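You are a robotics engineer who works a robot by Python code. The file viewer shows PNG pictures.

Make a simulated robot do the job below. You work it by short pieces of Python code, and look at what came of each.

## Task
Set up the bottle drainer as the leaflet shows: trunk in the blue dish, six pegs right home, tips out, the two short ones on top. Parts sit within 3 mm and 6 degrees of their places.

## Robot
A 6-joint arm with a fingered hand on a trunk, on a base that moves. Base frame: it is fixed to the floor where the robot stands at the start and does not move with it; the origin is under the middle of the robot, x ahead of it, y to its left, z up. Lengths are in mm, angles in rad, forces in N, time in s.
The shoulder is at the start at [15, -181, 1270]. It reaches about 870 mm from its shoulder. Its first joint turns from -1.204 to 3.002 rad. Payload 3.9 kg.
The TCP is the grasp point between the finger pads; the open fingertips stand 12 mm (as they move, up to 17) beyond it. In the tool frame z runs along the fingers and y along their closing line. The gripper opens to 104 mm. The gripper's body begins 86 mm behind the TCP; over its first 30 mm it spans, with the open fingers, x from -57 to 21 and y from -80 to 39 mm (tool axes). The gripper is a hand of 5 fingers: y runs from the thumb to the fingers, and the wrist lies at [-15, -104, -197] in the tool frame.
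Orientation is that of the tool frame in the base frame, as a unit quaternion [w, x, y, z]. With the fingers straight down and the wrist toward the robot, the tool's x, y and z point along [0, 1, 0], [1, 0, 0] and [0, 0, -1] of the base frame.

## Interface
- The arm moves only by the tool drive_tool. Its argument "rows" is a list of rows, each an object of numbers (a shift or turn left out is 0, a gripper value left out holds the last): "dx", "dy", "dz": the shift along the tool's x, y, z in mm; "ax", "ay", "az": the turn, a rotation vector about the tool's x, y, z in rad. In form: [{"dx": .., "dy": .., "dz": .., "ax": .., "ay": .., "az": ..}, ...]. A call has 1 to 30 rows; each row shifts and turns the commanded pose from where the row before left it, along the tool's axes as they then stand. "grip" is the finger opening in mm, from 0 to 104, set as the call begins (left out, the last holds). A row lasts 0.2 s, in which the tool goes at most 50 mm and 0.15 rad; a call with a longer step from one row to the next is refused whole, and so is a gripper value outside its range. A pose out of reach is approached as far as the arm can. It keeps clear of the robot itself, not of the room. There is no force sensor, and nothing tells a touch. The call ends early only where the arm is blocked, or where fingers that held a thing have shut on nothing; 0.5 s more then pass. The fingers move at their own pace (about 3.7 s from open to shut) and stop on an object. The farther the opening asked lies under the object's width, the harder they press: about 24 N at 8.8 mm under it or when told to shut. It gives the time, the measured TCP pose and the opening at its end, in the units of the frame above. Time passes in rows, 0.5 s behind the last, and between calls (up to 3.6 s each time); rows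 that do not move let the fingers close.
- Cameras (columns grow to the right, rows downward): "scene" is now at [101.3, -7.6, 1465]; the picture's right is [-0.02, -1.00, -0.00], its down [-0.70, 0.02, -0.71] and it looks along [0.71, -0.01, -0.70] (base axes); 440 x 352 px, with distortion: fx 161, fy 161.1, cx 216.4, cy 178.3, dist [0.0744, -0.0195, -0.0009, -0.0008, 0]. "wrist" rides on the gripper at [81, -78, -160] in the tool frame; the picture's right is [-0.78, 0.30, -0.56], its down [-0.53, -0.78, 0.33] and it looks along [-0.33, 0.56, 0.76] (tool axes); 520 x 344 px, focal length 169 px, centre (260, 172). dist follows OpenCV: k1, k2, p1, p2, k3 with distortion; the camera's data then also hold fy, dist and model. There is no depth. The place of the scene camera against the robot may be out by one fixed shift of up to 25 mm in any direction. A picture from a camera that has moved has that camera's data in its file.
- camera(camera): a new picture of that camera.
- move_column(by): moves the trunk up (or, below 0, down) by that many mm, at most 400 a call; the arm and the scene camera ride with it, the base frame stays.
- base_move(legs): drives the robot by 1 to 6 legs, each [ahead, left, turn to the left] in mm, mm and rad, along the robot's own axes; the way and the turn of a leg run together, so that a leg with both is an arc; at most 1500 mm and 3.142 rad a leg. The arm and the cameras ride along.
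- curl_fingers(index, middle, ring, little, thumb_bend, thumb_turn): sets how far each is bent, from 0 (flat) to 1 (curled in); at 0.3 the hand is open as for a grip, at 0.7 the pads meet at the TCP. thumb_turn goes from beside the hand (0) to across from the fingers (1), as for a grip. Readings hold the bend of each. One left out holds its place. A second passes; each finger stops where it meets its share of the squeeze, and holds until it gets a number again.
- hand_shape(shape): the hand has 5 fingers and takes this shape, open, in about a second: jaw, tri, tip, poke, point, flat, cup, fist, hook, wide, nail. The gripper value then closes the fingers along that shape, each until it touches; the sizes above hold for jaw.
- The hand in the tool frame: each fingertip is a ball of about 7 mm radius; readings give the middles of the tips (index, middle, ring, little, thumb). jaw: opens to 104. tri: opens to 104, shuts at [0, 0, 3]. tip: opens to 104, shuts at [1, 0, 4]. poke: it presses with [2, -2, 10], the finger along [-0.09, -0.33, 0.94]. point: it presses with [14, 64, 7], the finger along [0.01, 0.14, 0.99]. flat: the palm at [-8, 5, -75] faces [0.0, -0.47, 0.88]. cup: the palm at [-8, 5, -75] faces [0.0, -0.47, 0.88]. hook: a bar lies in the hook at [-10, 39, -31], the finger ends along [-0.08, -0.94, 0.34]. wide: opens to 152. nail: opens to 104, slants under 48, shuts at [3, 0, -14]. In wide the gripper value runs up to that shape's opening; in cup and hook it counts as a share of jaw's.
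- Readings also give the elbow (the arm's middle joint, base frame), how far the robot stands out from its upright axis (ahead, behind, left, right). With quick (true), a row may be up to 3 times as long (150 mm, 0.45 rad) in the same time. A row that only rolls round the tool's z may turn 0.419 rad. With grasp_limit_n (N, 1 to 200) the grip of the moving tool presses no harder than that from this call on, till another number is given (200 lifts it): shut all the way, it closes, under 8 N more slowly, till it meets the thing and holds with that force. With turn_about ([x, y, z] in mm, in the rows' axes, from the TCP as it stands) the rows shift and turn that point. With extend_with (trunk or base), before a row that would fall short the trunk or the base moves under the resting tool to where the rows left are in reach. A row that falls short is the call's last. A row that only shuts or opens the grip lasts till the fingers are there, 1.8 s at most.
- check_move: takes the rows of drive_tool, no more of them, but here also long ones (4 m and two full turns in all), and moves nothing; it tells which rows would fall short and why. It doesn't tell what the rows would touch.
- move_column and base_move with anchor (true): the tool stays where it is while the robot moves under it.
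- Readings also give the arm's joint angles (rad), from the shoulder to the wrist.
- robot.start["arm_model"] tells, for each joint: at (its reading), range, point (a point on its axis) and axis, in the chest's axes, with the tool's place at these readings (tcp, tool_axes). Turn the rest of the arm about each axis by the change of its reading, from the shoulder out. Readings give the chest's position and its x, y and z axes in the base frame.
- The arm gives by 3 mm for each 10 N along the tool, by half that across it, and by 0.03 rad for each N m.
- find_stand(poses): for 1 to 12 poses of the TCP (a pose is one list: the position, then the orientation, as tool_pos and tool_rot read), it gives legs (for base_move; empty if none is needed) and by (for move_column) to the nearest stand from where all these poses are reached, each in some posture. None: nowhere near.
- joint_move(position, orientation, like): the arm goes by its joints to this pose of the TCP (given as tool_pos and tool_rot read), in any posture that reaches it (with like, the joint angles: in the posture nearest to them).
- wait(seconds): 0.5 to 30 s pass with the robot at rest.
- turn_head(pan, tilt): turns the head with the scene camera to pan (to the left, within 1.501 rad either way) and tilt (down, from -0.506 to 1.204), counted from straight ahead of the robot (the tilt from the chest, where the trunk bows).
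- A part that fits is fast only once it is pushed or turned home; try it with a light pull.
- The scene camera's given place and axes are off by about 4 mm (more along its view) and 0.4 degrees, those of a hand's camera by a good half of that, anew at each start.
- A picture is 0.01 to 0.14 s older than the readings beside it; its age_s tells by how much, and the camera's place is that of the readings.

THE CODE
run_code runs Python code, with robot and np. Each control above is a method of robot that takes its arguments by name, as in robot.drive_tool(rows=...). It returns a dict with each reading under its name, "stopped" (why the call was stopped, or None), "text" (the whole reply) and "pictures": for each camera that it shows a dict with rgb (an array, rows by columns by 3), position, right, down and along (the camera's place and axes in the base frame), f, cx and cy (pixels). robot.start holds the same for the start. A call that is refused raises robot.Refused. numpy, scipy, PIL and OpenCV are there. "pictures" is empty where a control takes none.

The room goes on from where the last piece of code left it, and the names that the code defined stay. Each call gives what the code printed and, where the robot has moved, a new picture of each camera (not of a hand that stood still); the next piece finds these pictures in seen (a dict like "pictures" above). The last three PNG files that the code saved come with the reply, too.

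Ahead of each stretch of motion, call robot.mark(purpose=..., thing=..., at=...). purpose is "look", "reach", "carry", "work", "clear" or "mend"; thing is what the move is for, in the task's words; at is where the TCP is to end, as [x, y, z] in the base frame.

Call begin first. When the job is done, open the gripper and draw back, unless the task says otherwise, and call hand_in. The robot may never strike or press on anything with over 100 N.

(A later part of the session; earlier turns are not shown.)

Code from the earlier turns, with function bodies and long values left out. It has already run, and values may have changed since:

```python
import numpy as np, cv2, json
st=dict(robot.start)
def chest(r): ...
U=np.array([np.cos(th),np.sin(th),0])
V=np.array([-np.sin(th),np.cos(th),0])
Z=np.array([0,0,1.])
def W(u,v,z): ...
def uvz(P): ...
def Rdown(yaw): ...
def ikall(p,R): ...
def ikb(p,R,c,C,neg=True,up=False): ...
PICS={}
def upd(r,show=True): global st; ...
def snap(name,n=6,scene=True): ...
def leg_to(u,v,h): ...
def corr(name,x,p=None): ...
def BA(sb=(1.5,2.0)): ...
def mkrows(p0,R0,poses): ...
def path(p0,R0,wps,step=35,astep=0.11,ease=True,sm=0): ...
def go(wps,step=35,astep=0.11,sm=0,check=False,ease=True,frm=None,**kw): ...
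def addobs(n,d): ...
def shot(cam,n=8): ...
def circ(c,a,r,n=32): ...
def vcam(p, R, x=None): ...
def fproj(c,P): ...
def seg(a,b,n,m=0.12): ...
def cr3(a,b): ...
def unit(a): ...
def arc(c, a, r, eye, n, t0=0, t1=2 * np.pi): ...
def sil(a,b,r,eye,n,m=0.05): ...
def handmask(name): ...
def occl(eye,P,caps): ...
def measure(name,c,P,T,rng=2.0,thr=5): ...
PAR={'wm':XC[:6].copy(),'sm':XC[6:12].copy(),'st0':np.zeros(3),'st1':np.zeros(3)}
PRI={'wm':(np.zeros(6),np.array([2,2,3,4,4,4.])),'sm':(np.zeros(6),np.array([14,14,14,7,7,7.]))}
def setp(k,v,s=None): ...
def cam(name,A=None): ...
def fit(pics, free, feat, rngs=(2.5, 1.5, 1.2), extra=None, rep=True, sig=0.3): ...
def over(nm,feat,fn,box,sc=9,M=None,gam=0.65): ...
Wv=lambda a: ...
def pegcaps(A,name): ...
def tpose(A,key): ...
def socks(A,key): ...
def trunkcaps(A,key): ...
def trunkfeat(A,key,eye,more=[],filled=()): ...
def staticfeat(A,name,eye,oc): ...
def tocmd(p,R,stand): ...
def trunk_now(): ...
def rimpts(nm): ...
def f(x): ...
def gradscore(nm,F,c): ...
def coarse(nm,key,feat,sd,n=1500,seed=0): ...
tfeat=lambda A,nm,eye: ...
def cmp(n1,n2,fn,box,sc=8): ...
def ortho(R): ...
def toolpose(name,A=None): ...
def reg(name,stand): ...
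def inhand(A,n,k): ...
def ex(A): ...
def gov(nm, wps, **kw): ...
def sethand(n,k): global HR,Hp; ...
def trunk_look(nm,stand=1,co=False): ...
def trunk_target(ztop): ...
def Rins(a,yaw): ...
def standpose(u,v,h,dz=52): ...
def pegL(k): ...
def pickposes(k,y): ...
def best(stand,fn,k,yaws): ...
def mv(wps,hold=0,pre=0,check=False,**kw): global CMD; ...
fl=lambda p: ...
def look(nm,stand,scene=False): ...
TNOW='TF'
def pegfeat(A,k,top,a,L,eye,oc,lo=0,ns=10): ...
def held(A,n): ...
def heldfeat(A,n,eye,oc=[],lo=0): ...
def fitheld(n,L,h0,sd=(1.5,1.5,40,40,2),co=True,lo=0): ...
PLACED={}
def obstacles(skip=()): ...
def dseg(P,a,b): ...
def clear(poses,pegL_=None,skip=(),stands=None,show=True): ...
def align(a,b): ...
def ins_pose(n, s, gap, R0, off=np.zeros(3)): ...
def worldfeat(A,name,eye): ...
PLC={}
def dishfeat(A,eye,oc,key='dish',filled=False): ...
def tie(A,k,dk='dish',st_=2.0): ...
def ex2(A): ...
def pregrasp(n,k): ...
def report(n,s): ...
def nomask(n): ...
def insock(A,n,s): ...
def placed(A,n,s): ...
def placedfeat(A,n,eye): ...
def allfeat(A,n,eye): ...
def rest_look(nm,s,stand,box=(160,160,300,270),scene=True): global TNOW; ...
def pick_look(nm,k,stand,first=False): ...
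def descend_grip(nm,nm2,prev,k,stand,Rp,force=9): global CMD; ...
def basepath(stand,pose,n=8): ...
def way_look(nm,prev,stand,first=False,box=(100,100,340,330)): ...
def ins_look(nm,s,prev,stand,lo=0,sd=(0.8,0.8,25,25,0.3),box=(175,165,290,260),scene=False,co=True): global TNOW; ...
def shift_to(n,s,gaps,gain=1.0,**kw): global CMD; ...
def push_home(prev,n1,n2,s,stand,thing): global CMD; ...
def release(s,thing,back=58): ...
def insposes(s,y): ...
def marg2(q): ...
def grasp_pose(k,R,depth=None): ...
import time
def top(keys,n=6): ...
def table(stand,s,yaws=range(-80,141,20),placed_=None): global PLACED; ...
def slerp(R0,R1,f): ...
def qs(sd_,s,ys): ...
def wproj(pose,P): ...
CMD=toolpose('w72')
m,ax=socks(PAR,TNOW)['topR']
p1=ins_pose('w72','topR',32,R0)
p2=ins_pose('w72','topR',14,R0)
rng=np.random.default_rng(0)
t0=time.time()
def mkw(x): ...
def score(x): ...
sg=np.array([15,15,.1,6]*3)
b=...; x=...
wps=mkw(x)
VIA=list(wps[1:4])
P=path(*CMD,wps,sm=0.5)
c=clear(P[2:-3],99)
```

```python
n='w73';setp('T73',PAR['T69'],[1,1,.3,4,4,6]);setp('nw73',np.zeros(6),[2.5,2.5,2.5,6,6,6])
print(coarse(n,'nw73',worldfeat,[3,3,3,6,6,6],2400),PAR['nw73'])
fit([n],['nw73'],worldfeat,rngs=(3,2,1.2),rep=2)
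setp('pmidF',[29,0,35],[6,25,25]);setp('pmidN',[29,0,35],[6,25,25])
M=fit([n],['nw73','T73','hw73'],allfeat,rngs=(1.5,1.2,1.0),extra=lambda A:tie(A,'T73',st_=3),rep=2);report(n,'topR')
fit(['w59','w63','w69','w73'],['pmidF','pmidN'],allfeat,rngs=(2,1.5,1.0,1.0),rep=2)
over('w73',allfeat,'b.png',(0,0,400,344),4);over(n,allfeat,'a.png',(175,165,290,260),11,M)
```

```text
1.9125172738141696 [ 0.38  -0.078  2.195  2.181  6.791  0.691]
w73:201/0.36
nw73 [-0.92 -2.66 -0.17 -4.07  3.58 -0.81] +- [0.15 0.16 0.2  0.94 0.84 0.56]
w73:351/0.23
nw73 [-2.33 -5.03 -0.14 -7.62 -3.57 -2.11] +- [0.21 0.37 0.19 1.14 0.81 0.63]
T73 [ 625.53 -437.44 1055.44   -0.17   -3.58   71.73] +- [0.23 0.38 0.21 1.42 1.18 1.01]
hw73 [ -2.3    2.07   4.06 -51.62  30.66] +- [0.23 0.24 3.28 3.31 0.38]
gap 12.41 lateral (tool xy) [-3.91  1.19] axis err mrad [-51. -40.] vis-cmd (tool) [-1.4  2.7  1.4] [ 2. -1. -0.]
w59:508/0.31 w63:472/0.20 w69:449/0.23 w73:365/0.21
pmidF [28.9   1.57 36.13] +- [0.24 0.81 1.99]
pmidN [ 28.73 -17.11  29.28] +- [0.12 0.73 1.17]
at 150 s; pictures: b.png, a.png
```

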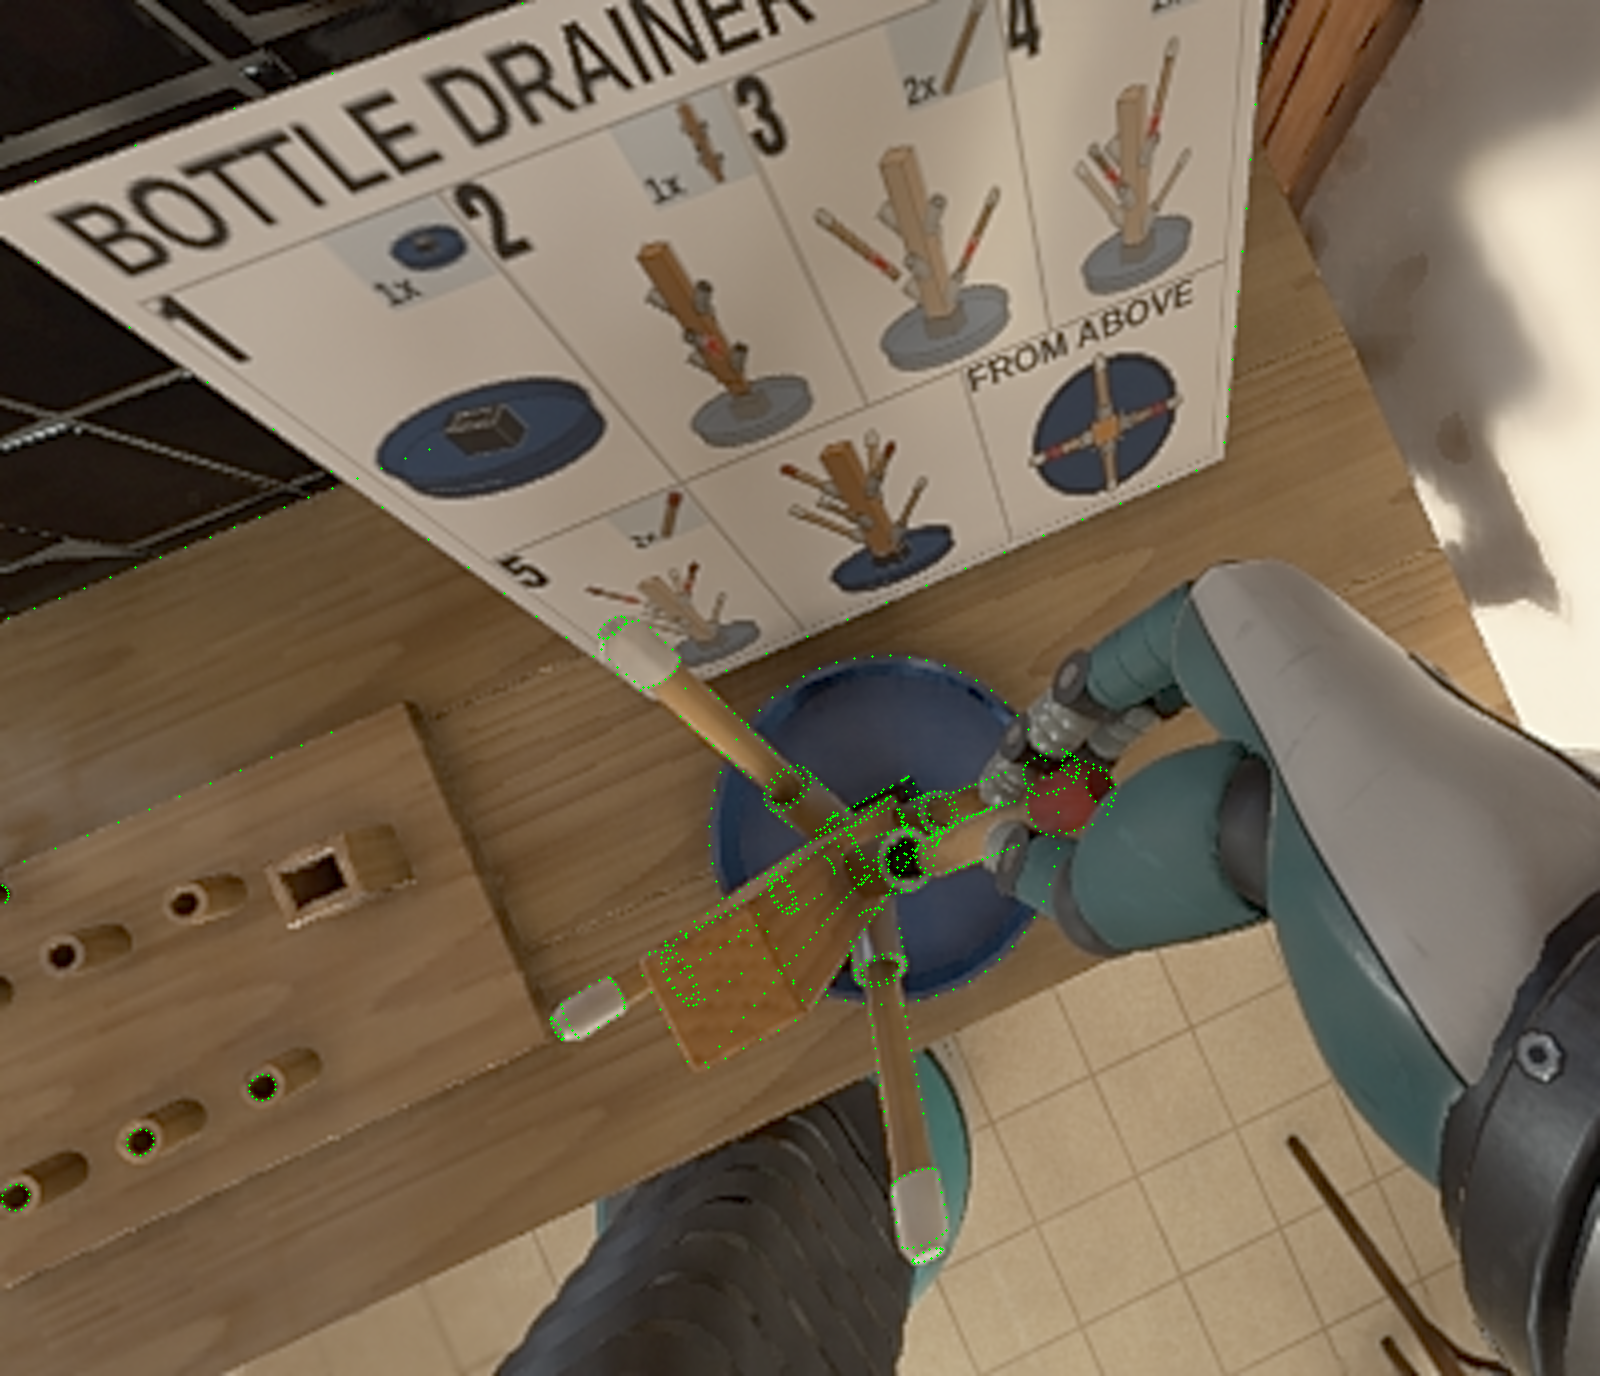

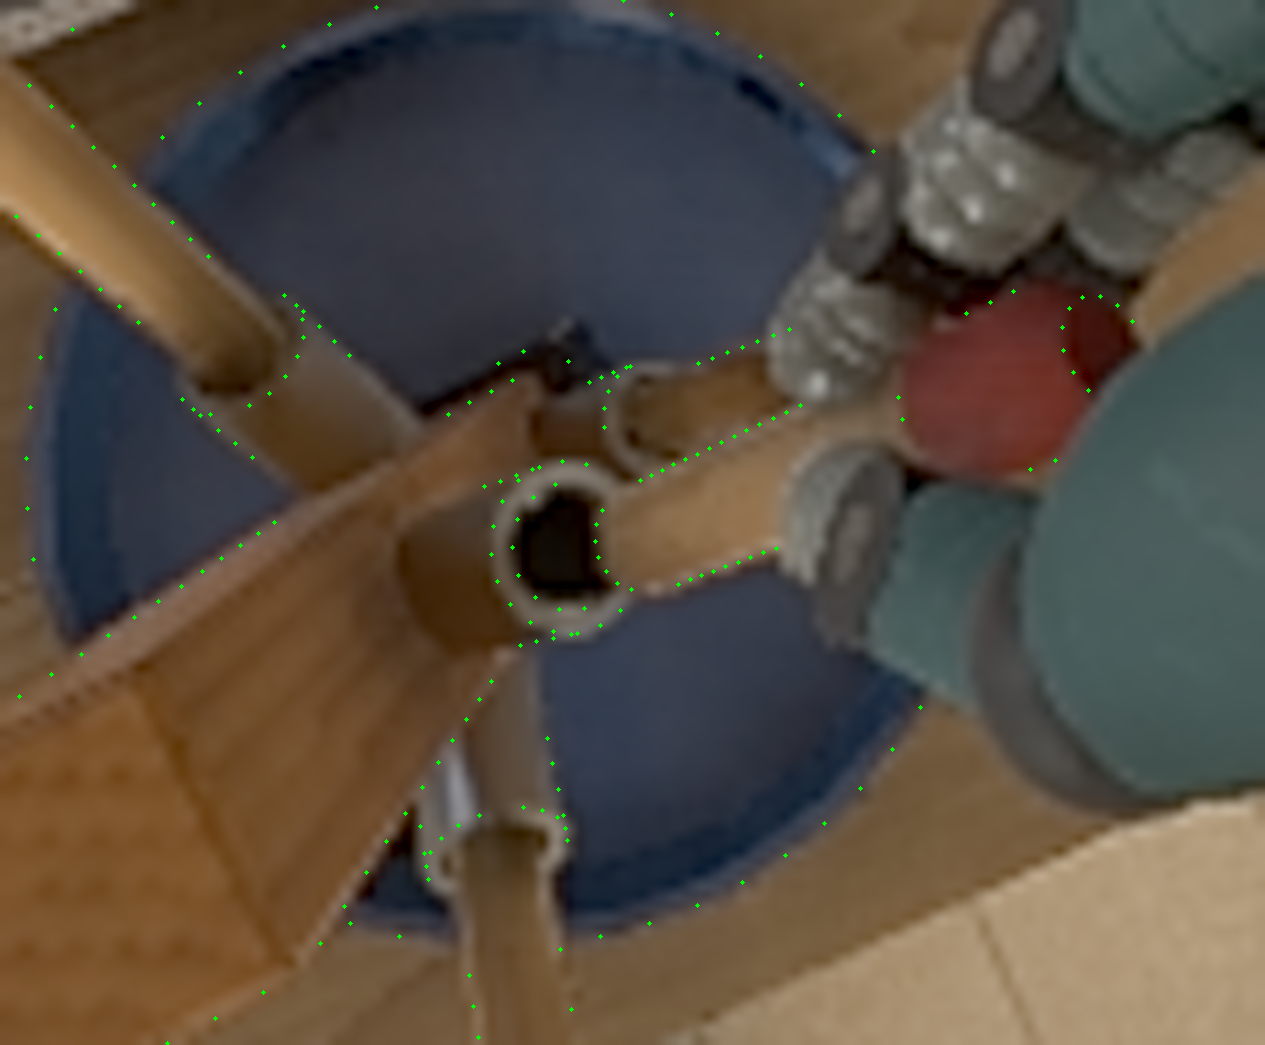

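```python
look0=look
NP=[None]
def look(nm,stand,scene=False):
    n=look0(nm,stand,scene)
    if NP[0] is not None:
        setp('n'+n,NP[0],[2,2,2,4,4,4]);PLC[n]=dict(PLACED)
        wf=lambda A,nm_,eye:worldfeat(A,nm_,eye)+placedfeat(A,nm_,eye)
        fit([n],['n'+n],wf,rngs=(2.5,2,1.5),rep=False)
    return n
NP[0]=PAR['nw73'].copy()
g=ins_look('74','topR','w73',5)
```

```text
w74:46/0.29
hw74 [ -2.27   2.06   3.59 -51.69  30.71] +- [0.19 0.19 3.19 3.18 0.29]
end in tool [-2.043 -1.187 66.819]
w74:366/0.20
nw74 [-2.35 -5.2  -0.01 -7.33 -3.46 -1.92] +- [0.21 0.36 0.19 1.1  0.79 0.61]
T74 [ 625.41 -437.61 1055.59    0.88   -4.41   70.61] +- [0.23 0.37 0.21 1.39 1.16 0.95]
hw74 [ -2.27   2.06   3.59 -51.69  30.71] +- [0.19 0.19 3.19 3.17 0.28]
gap 12.53 lateral (tool xy) [-3.85  1.21] axis err mrad [-53. -41.] vis-cmd (tool) [-1.5  2.7  1.2] [ 2. -1. -1.]
[[8.1, 6.1, 3.7], [-9.1, 10.8, 3.4]] [0.3, -10.1, 2.6]
at 150 s; pictures: a.png
```

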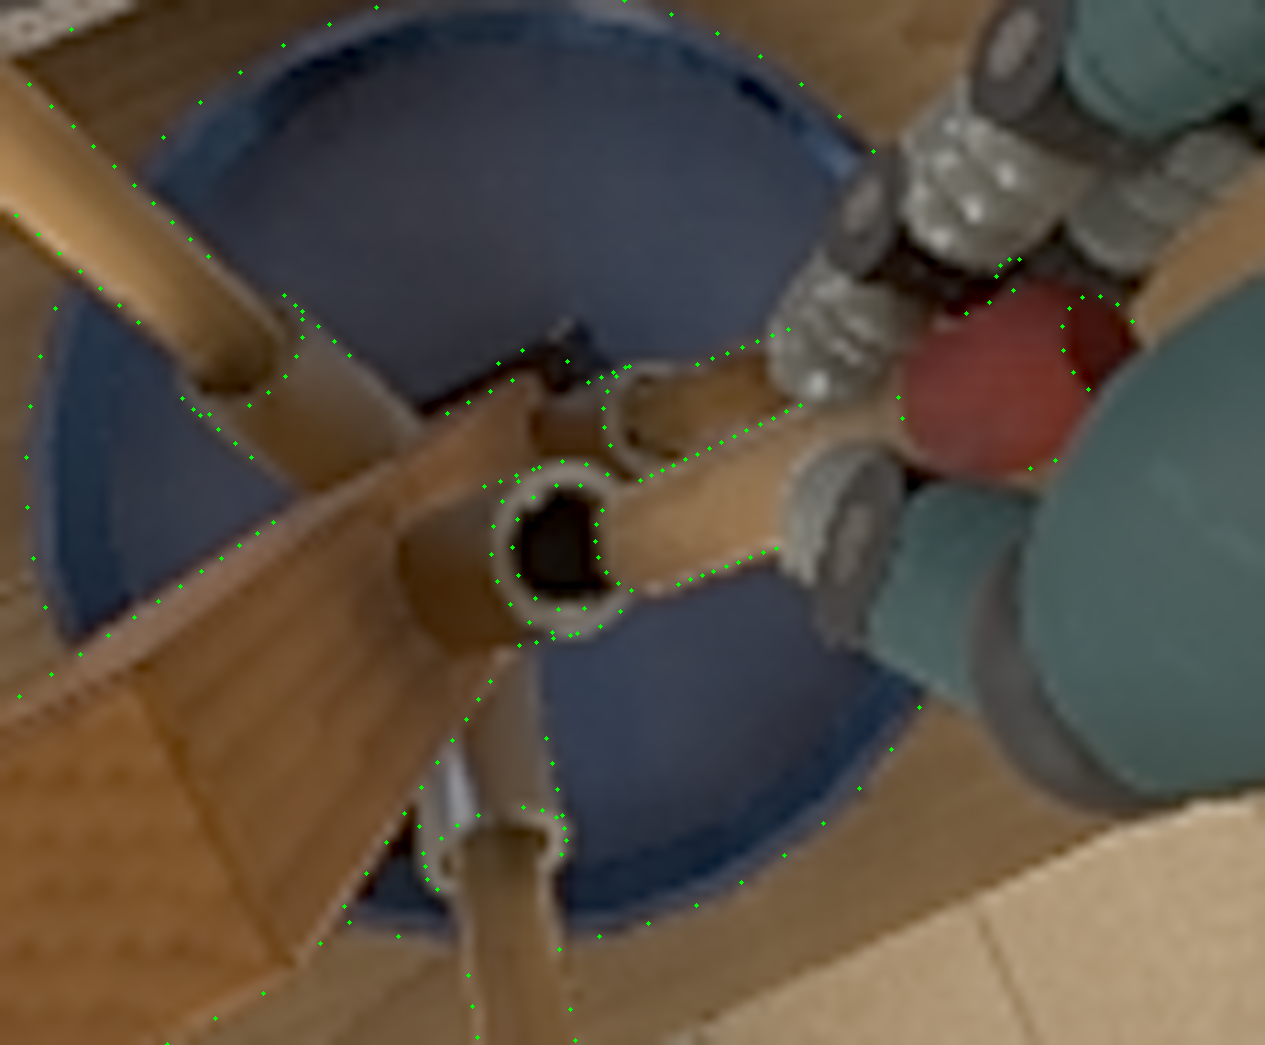

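```python
CMD=toolpose('w74');mv([ins_pose('w74','topR',7,CMD[1]),ins_pose('w74','topR',3,CMD[1])],step=3,astep=0.03,ease=False,hold=1)
NP[0]=PAR['nw74']*0.6
g=ins_look('75','topR','w74',5);print(PAR['nw75'])
```

```text
t 151.2 stop None tcp uvz [ 633.307 -524.694 1051.   ] gap 4.9 q [0.222, 1.264, 0.0, 1.15, 1.388, -1.328, 0.785] base [129.5, 83.8, 0.366]
   rows 5 reading-cmd [1.  0.6 1.3] [-2.  3.  5.]
w75:44/0.13
hw75 [ -2.19   1.8   -9.75 -23.15  30.68] +- [0.19 0.19 3.17 3.01 0.29]
end in tool [-2.806  0.343 66.919]
w75:367/0.17
nw75 [-2.22 -5.64 -0.41 -1.1  -1.4  -1.15] +- [0.21 0.23 0.18 0.48 0.8  0.46]
T75 [ 625.37 -437.68 1055.7     0.91   -4.02   70.79] +- [0.23 0.26 0.21 1.16 1.16 0.84]
hw75 [ -2.19   1.8   -9.75 -23.14  30.68] +- [0.19 0.19 3.17 3.01 0.29]
gap 4.55 lateral (tool xy) [-1.85  1.48] axis err mrad [-18.  31.] vis-cmd (tool) [-0.8 -0.1 -1.7] [-2. -5. -2.]
[[8.1, 6.1, 3.7], [-9.1, 10.8, 3.4]] [0.3, -10.1, 2.6]
[-2.218 -5.637 -0.407 -1.1   -1.401 -1.152]
at 151 s; pictures: scene, wrist, a.png
```

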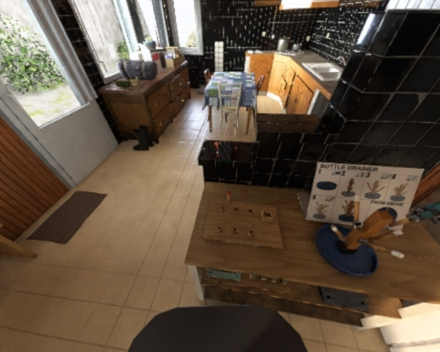

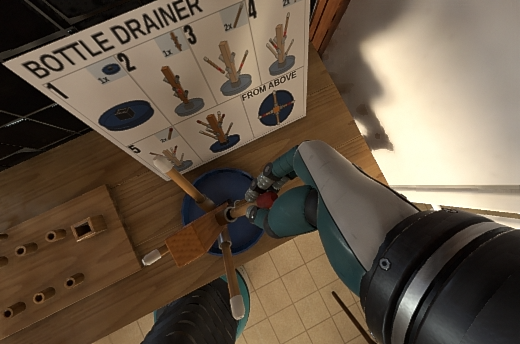

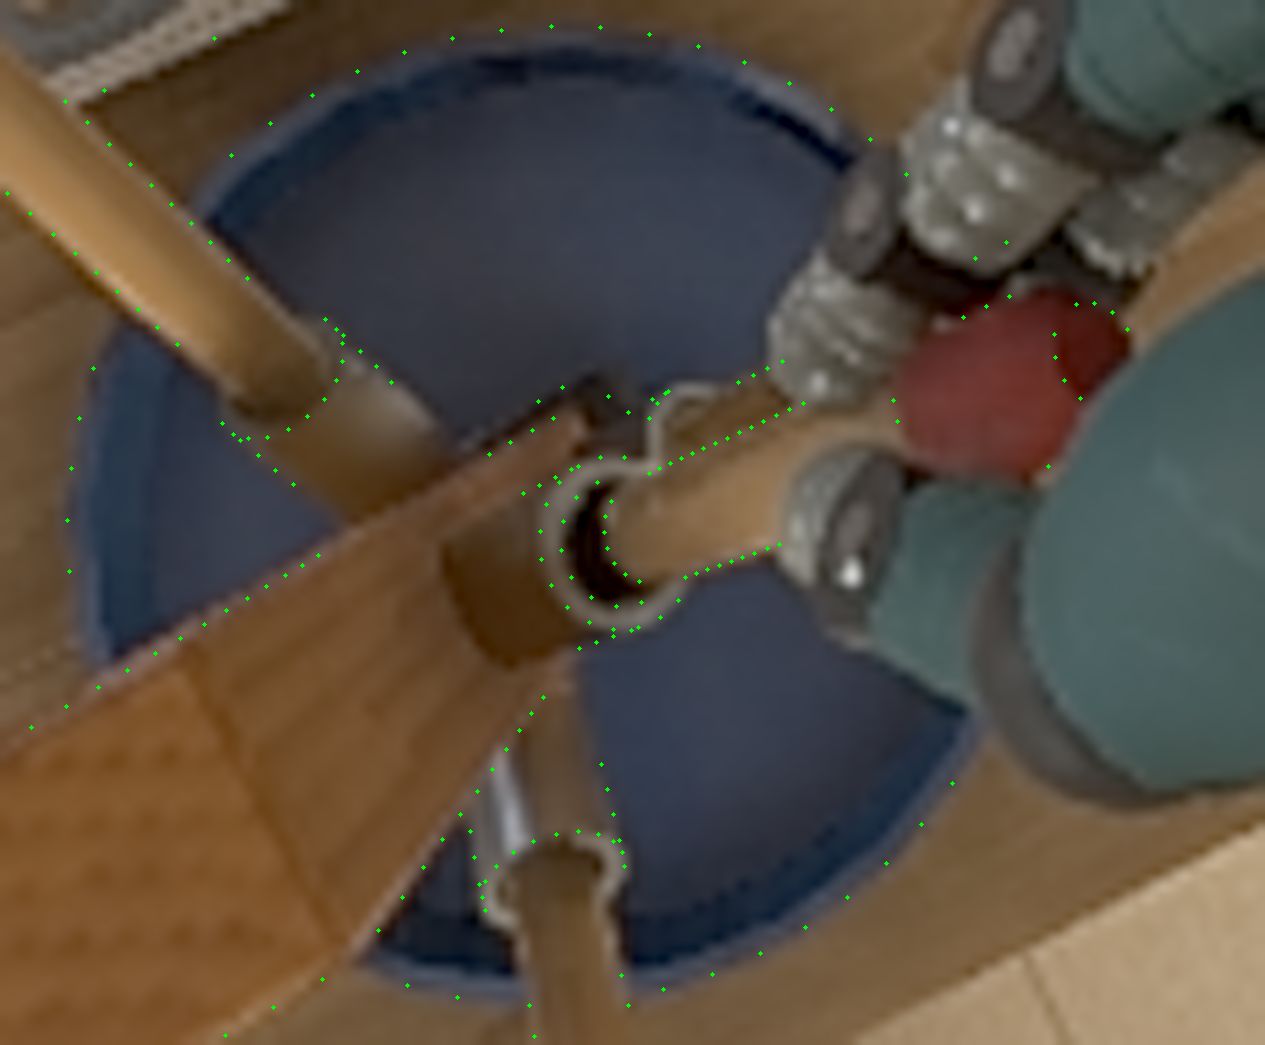

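```python
NP[0]=PAR['nw75'].copy()
shift_to('w75','topR',[3,1.4],step=2.3,ease=False,hold=1)
g=ins_look('76','topR','w75',5)
```

```text
t 151.9 stop None tcp uvz [ 632.711 -521.103 1049.3  ] gap 4.9 q [0.201, 1.271, 0.0, 1.168, 1.398, -1.314, 0.799] base [129.5, 83.8, 0.366]
   rows 3 reading-cmd [ 0.7  1.7 -0.6] [3. 3. 2.]
w76:44/0.14
hw76 [ -2.19   1.85  -9.46 -18.16  30.72] +- [0.19 0.19 3.22 3.04 0.29]
end in tool [-2.785  0.704 66.886]
w76:361/0.20
nw76 [-2.12 -5.47 -1.79 -0.97 -1.28 -1.09] +- [0.2  0.24 0.18 0.48 0.81 0.47]
T76 [ 625.35 -437.77 1055.68    0.51   -4.04   70.27] +- [0.23 0.27 0.21 1.09 1.19 0.85]
hw76 [ -2.19   1.85  -9.46 -18.16  30.72] +- [0.19 0.19 3.22 3.04 0.29]
gap 0.28 lateral (tool xy) [-0.25  0.26] axis err mrad [-17.  34.] vis-cmd (tool) [-0.4 -0.   1.1] [ 1.  1. -0.]
[[8.1, 6.1, 3.7], [-9.1, 10.8, 3.4]] [0.3, -10.1, 2.6]
at 152 s; pictures: scene, wrist, a.png
```

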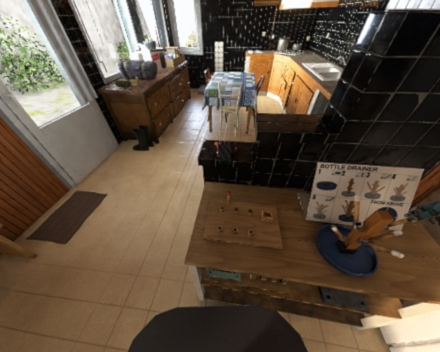

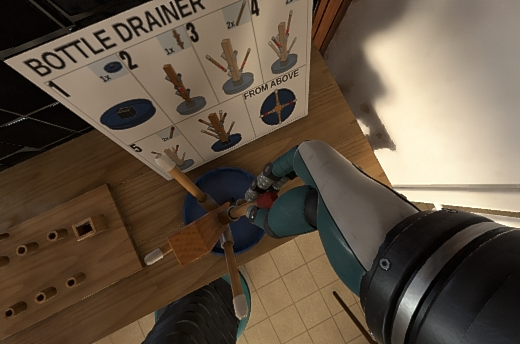

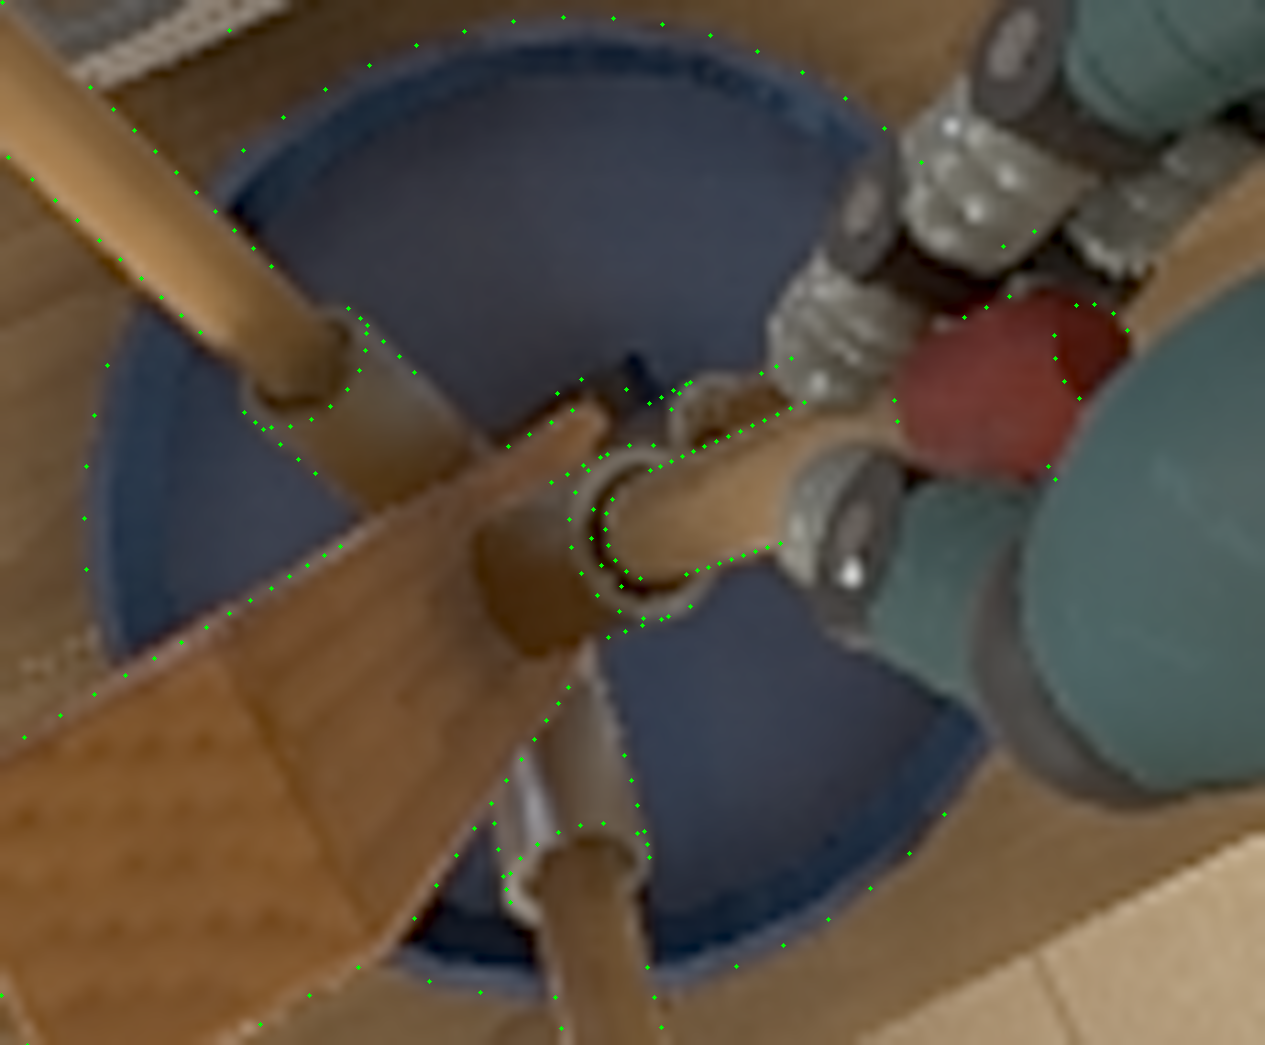

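```python
def push_top(prev,n1,n2,s,stand):
    global CMD
    robot.mark(purpose='work',thing='short peg',at=fl(ins_pose(prev,s,-29,toolpose(prev)[1])[0]))
    shift_to(prev,s,[-6.5],gain=0.7,step=2.3,ease=False)
    g=ins_look(n1,s,prev,stand,lo=30,sd=(0.6,0.6,20,20,3))
    if g>-4.5 or abs(PAR['hw'+n1][4]-PAR['h'+prev][4])>2: print('NOT IN');return False
    CMD=toolpose('w'+n1);mv([ins_pose('w'+n1,s,-18,CMD[1]),ins_pose('w'+n1,s,-33,CMD[1])],step=5,hold=1)
    ins_look(n2,s,'w'+n1,stand,lo=36,sd=(0.6,0.6,20,20,4),scene=True);return True
print(push_top('w76','77','78','topR',5))
```

```text
t 152.7 stop None tcp uvz [ 632.628 -516.494 1045.8  ] gap 4.9 q [0.157, 1.286, 0.0, 1.196, 1.422, -1.283, 0.822] base [129.5, 83.8, 0.366]
   rows 3 reading-cmd [1.2 1.3 2. ] [-0.  0.  0.]
w77:24/0.11
hw77 [ -2.4    1.81  -6.16 -17.22  30.47] +- [ 0.38  0.43 11.18 12.35  0.89]
end in tool [-2.788  0.72  67.14 ]
w77:346/0.18
nw77 [-1.98 -6.35  0.01 -0.94 -2.32 -1.2 ] +- [0.21 0.24 0.18 0.49 0.8  0.46]
T77 [ 625.19 -437.77 1055.66    1.05   -5.7    72.72] +- [0.24 0.27 0.21 1.16 1.24 0.85]
hw77 [ -2.36   1.83  -2.7  -15.81  30.43] +- [0.35 0.4  6.84 7.39 0.87]
gap -5.05 lateral (tool xy) [-0.1  -0.39] axis err mrad [-10.  38.] vis-cmd (tool) [-0.2 -0.6 -1.7] [-1. -0.  0.]
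[[8.1, 6.1, 3.7], [-9.1, 10.8, 3.4]] [0.3, -10.1, 2.6]
t 154.8 stop None tcp uvz [ 633.849 -502.966 1024.4  ] gap 5.7 q [0.187, 1.223, 0.0, 1.176, 1.395, -1.306, 0.806] base [129.5, 83.8, 0.366]
   rows 8 reading-cmd [ 2.8 -0.1  2.2] [3. 4. 1.]
w78:22/0.22
hw78 [ -2.76   1.53   2.49 -19.42  30.84] +- [ 0.4   0.43 12.07 13.19  0.89]
end in tool [-2.608  0.31  66.761]
w78:343/0.25
nw78 [-2.6  -5.36 -0.48 -0.32 -2.29 -1.53] +- [0.2  0.23 0.19 0.49 0.79 0.43]
T78 [ 625.09 -437.36 1055.97    1.54   -5.82   76.07] +- [0.24 0.27 0.21 1.28 1.23 0.8 ]
hw78 [ -2.72   1.54   5.84 -17.01  30.86] +- [0.33 0.36 8.93 9.55 0.88]
gap -30.23 lateral (tool xy) [-0.09 -0.29] axis err mrad [10. -3.] vis-cmd (tool) [ 0.  -0.1 -2.3] [ 3.  1. -2.]
[[8.6, 5.1, 3.0], [-9.1, 10.8, 3.4]] [-0.3, -10.0, 3.6]
True
at 155 s; pictures: scene, wrist, a.png
```

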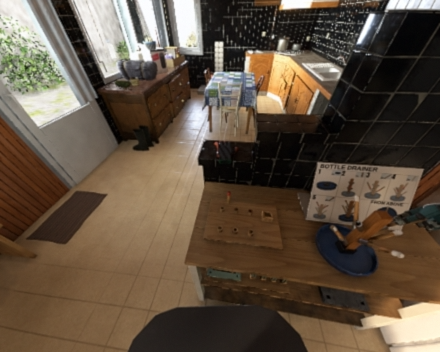

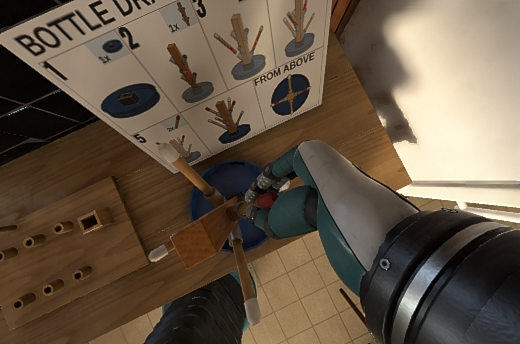

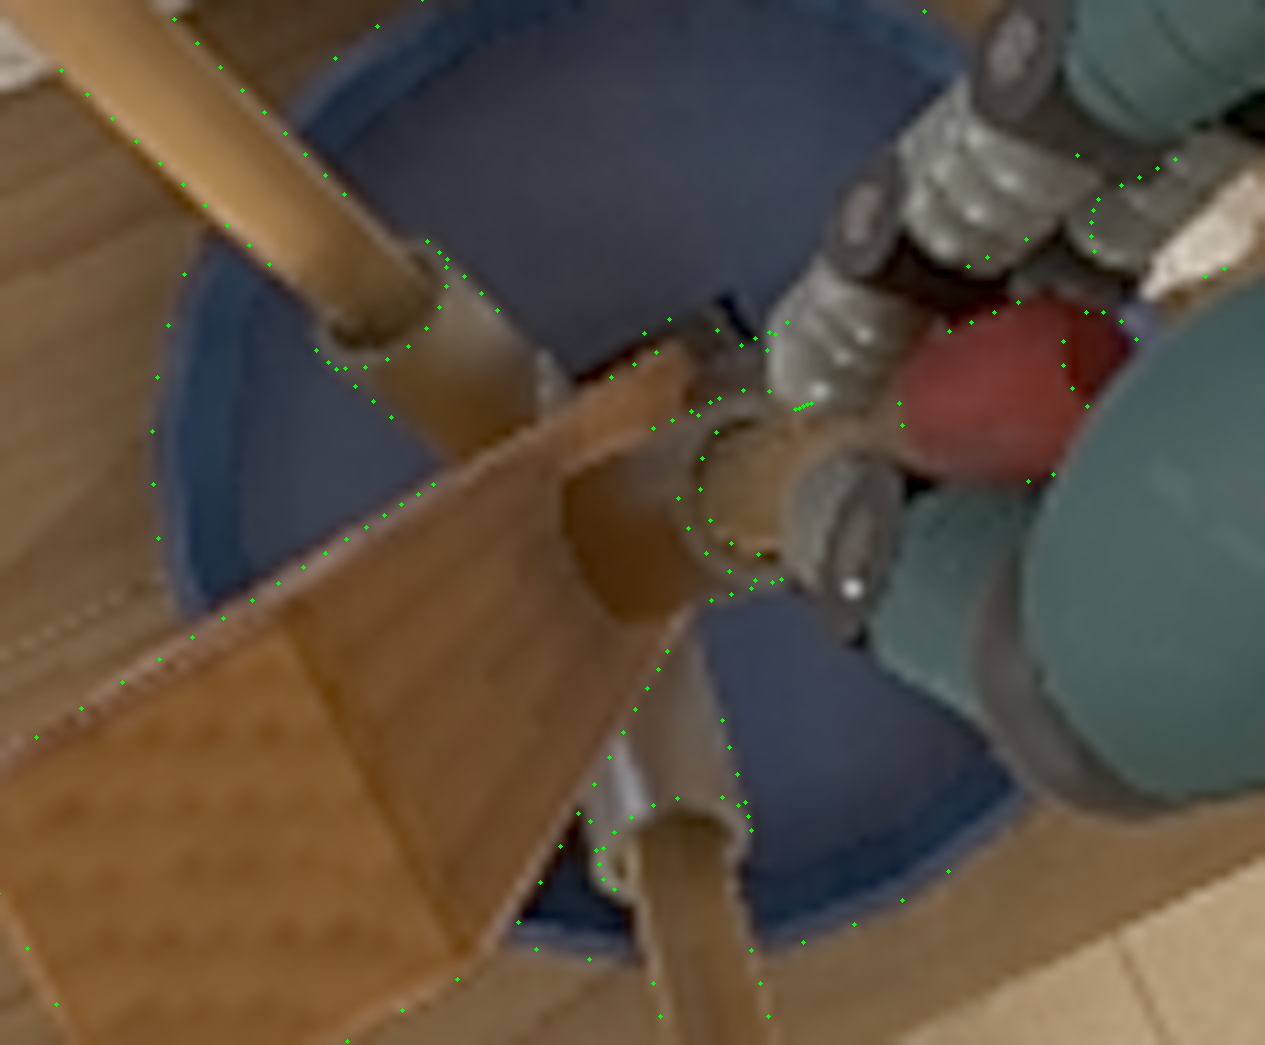

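```python
ax=socks(PAR,TNOW)['topR'][1];mv([(CMD[0]-ax*2.5,CMD[1])],step=1.3,ease=False,hold=1)
g=ins_look('79','topR','w78',5,lo=36,sd=(0.6,0.6,20,20,4))
```

```text
t 155.5 stop None tcp uvz [ 632.595 -502.609 1024.4  ] gap 6.4 q [0.18, 1.225, 0.0, 1.182, 1.396, -1.3, 0.81] base [129.5, 83.8, 0.366]
   rows 3 reading-cmd [ 1.7 -1.4  4.1] [4. 2. 1.]
w79:26/0.22
hw79 [ -3.02   1.29 -12.98 -30.66  31.49] +- [ 0.39  0.44 11.78 13.46  0.92]
end in tool [-3.829 -0.61  66.09 ]
w79:338/0.29
nw79 [-2.2  -6.34 -1.3  -0.7  -2.94 -1.99] +- [0.2  0.22 0.19 0.49 0.79 0.42]
T79 [ 625.29 -436.65 1056.16   -0.14   -3.88   75.97] +- [0.24 0.27 0.21 1.25 1.27 0.8 ]
hw79 [ -2.72   1.41   1.02 -21.66  31.53] +- [0.33 0.37 9.01 9.8  0.9 ]
gap -30.30 lateral (tool xy) [-0.68 -0.74] axis err mrad [ 8. -6.] vis-cmd (tool) [ 0.2 -0.7 -3.9] [ 1.  0. -3.]
[[8.6, 5.1, 3.0], [-8.6, 11.2, 2.1]] [-0.3, -10.0, 3.6]
at 156 s; pictures: scene, wrist, a.png
```

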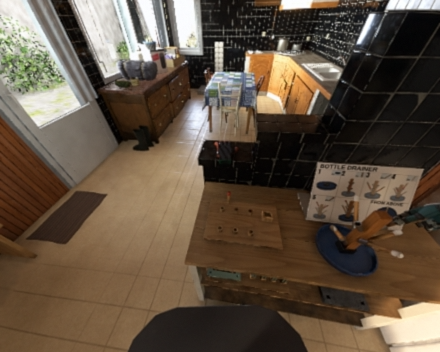

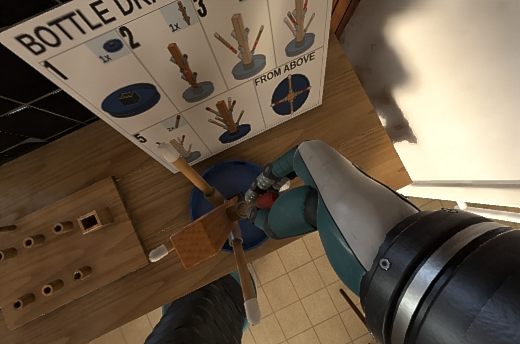

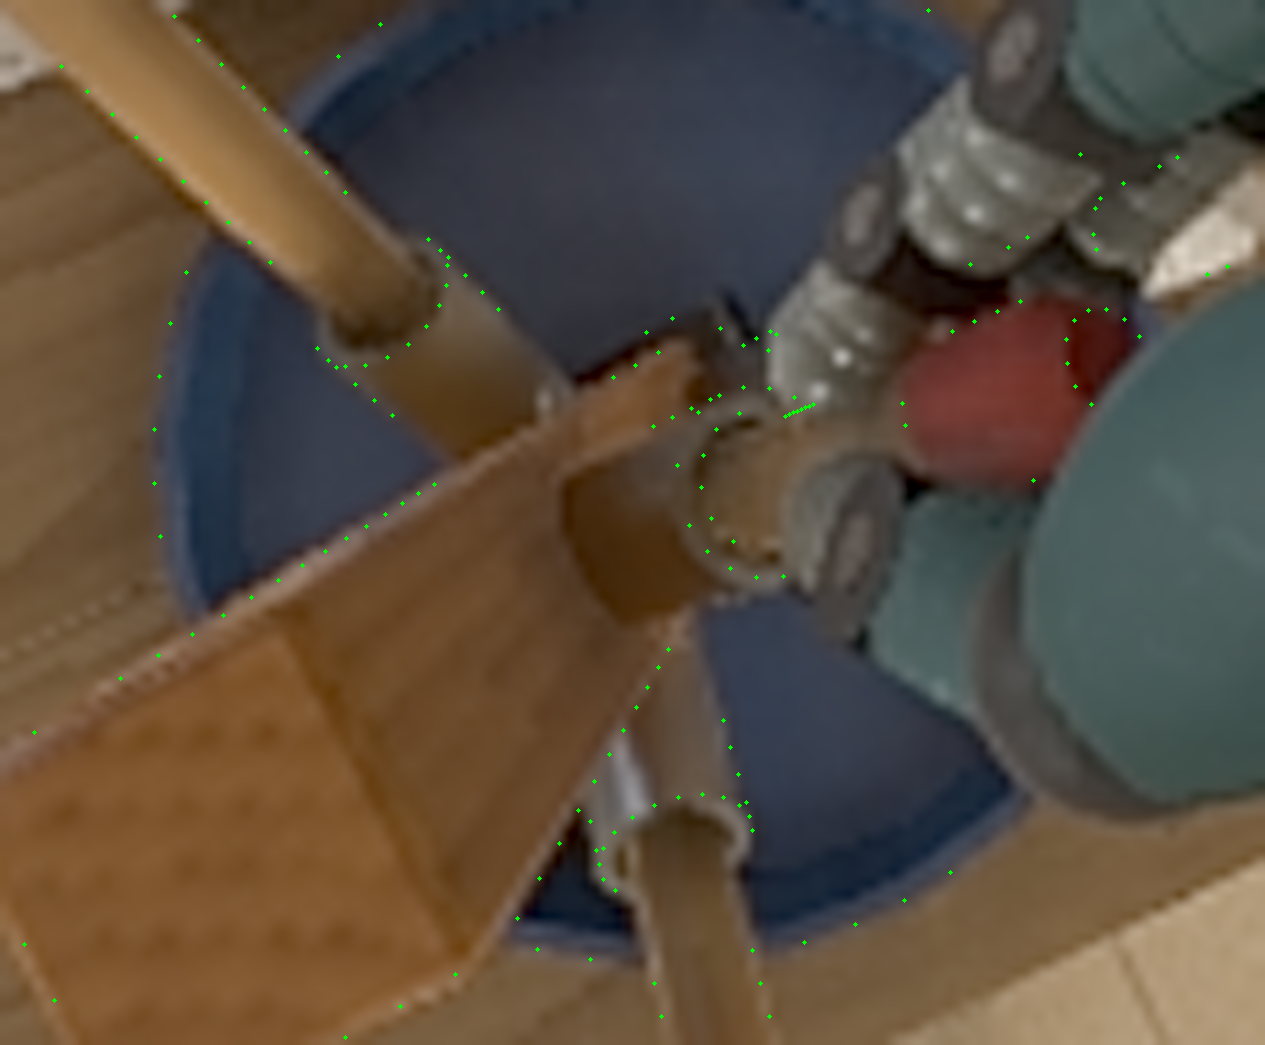

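```python
c=clear([(CMD[0]+ax*d,CMD[1]) for d in (2.5,30,62)],None,skip=('topR',));assert c[0]>10 and c[1]>0.15
release('topR','short peg',62)
n=rest_look('80','topR',5)
CMD=toolpose(n);Rp=Rdown(np.radians(35));g=grasp_pose('S1',Rp);print(uvz(g[0]),uvz(CMD[0]))
wps=[(W(670,-525,1105),VIA[2][1]),(W(700,-380,1110),VIA[1][1]),(W(745,-120,1050),slerp(VIA[0][1],Rp,0.15)),(g[0]+Z*112-V*25-U*8,Rp),(g[0]+Z*58,Rp)]
P=path(*CMD,wps,sm=0.5);c=clear(P);mv(wps,sm=0.5,check=True);clear([g],None,skip=('S1',))
```

```text
clear [((21, 0, 17), 'trunk'), ((36, 0, 16), 'plowR'), ((79, 0, 17), 'topL'), ((83, 0, 15), 'pmidF'), ((83, 0, 17), 'pmidN')] margins [0.33 0.34 0.36]
t 157.3 stop None tcp uvz [ 632.562 -500.766 1022.   ] gap 34.7 q [0.182, 1.22, 0.0, 1.18, 1.395, -1.304, 0.81] base [129.5, 83.8, 0.366]
   rows 4 reading-cmd [ 1.5  2.1 -0.2] [6. 9. 4.]
t 158.6 stop None tcp uvz [ 636.706 -540.591 1070.1  ] gap 34.7 q [0.531, 1.161, 0.0, 0.937, 1.211, -1.518, 0.634] base [129.5, 83.8, 0.366]
   rows 4 reading-cmd [2.8 1.8 0.2] [7. 7. 1.]
Traceback (most recent call last):
  File "code23", line 83, in fit
    A=Rec(un(x));A.used=set();c=cam(nm,A);F=feat(A,nm,c['position']);dep[nm]=A.used
                                            ~~~~^^^^^^^^^^^^^^^^^^^^
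  File "code114", line 7, in <lambda>
    wf=lambda A,nm_,eye:worldfeat(A,nm_,eye)+placedfeat(A,nm_,eye)
                                             ~~~~~~~~~~^^^^^^^^^^^
  File "code60", line 10, in placedfeat
    F=[];tc=trunkcaps(PAR,TKEY[n]);pl=PLC.get(n,{});cp={s:(placed(PAR,n,s)[0],socks(PAR,TKEY[n])[s][0],10) for s in pl};more=[]
                                                           ~~~~~~^^^^^^^^^
  File "code60", line 7, in placed
    m,ax=socks(A,TKEY[n])[s];x=A['p'+s];t=unit(cr3(Z,ax));r=cr3(t,ax);a=unit(ax+t*x[1]*1e-3+r*x[2]*1e-3);L=A['peg'][3 if s[:3]=='top' else 2]
                               ~^^^^^^^
KeyError: 'ptopR'
at 159 s; pictures: scene, wrist
```

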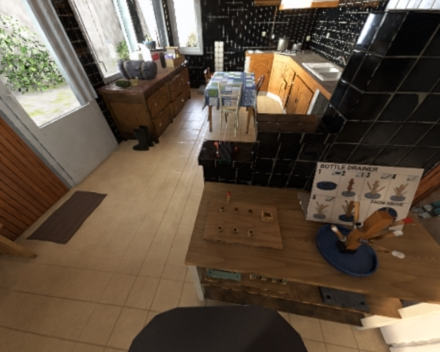

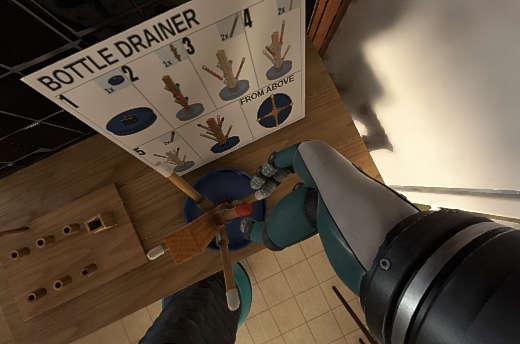

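```python
for s in('topR','topL'): setp('p'+s,[29,0,30],[6,25,25])
n=rest_look('80','topR',5)
CMD=toolpose(n);Rp=Rdown(np.radians(35));g=grasp_pose('S1',Rp);print(uvz(g[0]),uvz(CMD[0]))
wps=[(W(670,-525,1105),VIA[2][1]),(W(700,-380,1110),VIA[1][1]),(W(745,-120,1050),slerp(VIA[0][1],Rp,0.15)),(g[0]+Z*112-V*25-U*8,Rp),(g[0]+Z*58,Rp)]
P=path(*CMD,wps,sm=0.5);c=clear(P);mv(wps,sm=0.5,check=True);clear([g],None,skip=('S1',))
```

```text
w80:399/0.25
nw80 [-2.37 -5.68 -2.44 -1.05 -1.85 -1.  ] +- [0.21 0.22 0.17 0.42 0.7  0.39]
T80 [ 625.58 -438.34 1056.36    2.86   -3.45   72.23] +- [0.22 0.27 0.22 1.23 1.11 0.92]
ptopR [25.59  4.35  0.6 ] +- [ 2.02  3.71 15.8 ]
[806.484  88.218 858.51 ] [ 634.338 -541.348 1069.005]
clear [((22, 22, 16), 'S1'), ((23, 0, 16), 'ptopR'), ((49, 4, 17), 'trunk'), ((71, 5, 16), 'pmidF'), ((84, 0, 16), 'plowR')] margins [0.38 0.37 0.4  0.35 0.32 0.33 0.4  0.48 0.5  0.46 0.43 0.4  0.38 0.37
 0.36 0.37 0.4  0.43 0.4  0.34 0.3  0.28 0.27]
23 every row is in reach

clear [((51, 0, 15), 'table'), ((113, 0, 5), 'wall'), ((270, 0, 20), 'plowL'), ((291, 0, 18), 'leaf'), ((320, 0, 20), 'topL')] margins [0.27]
at 159 s; pictures: scene, wrist, a.png
```

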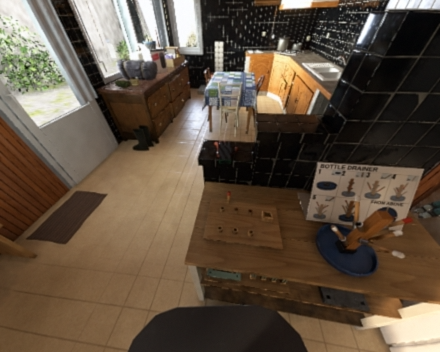

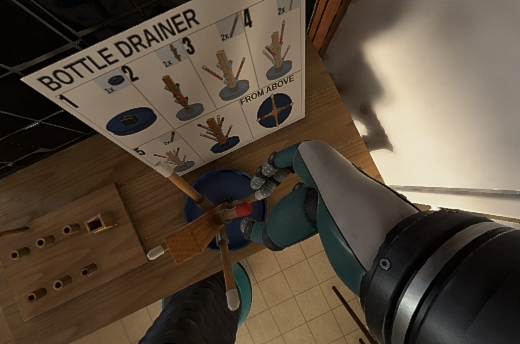

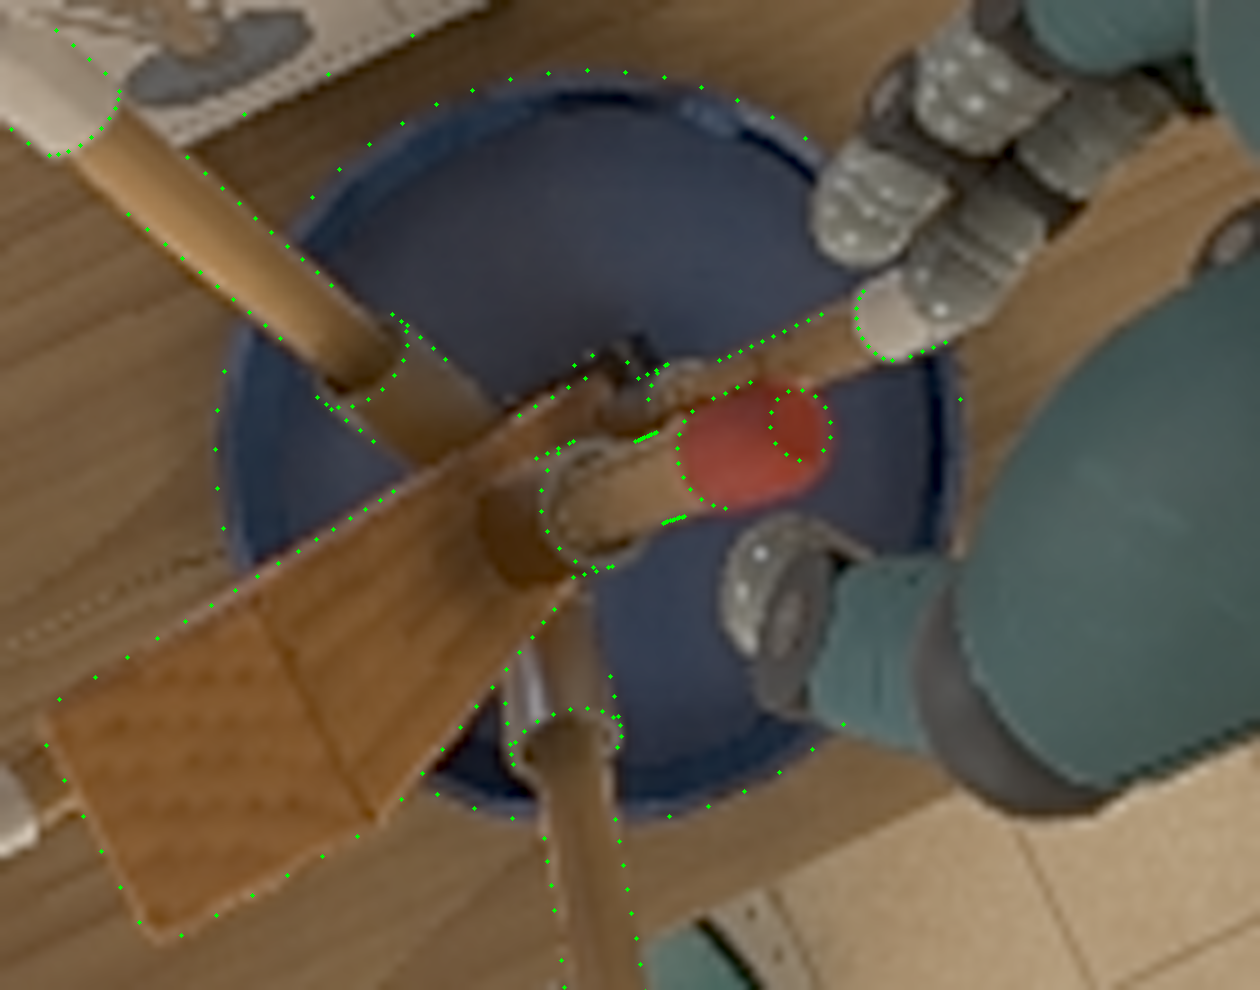

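```python
robot.mark(purpose='reach',thing='short peg',at=fl(g[0]))
mv(wps,sm=0.5,hold=1)
NP[0]=np.array([-2,-2,0,0,-1,0.])
n=pick_look('81','S1',5)
```

```text
t 164.4 stop None tcp uvz [811.539  84.502 918.5  ] gap 34.7 q [0.789, -0.185, 0.0, 0.843, 0.087, -1.026, -0.375] base [129.5, 83.8, 0.366]
   rows 24 reading-cmd [ 5.1 -3.7  2. ] [-1. -4. -5.]
w81:132/0.18
nw81 [-0.5  -1.76 -0.03 -1.83 -1.53 -1.66] +- [0.14 0.11 0.14 0.95 0.95 0.61]
peg in tool [ 4.173 -3.733 62.418] [-0.007  0.002 -1.   ] vis-cmd [ 5.8 -1.3  1.4] [[7.7, 24.1, 4.4], [-7.3, 24.4, 4.2], [-24.6, -6.7, -55.9], [-35.9, -8.0, -61.8], [0.1, -25.6, 3.0]]
at 164 s; pictures: scene, wrist, a.png
```

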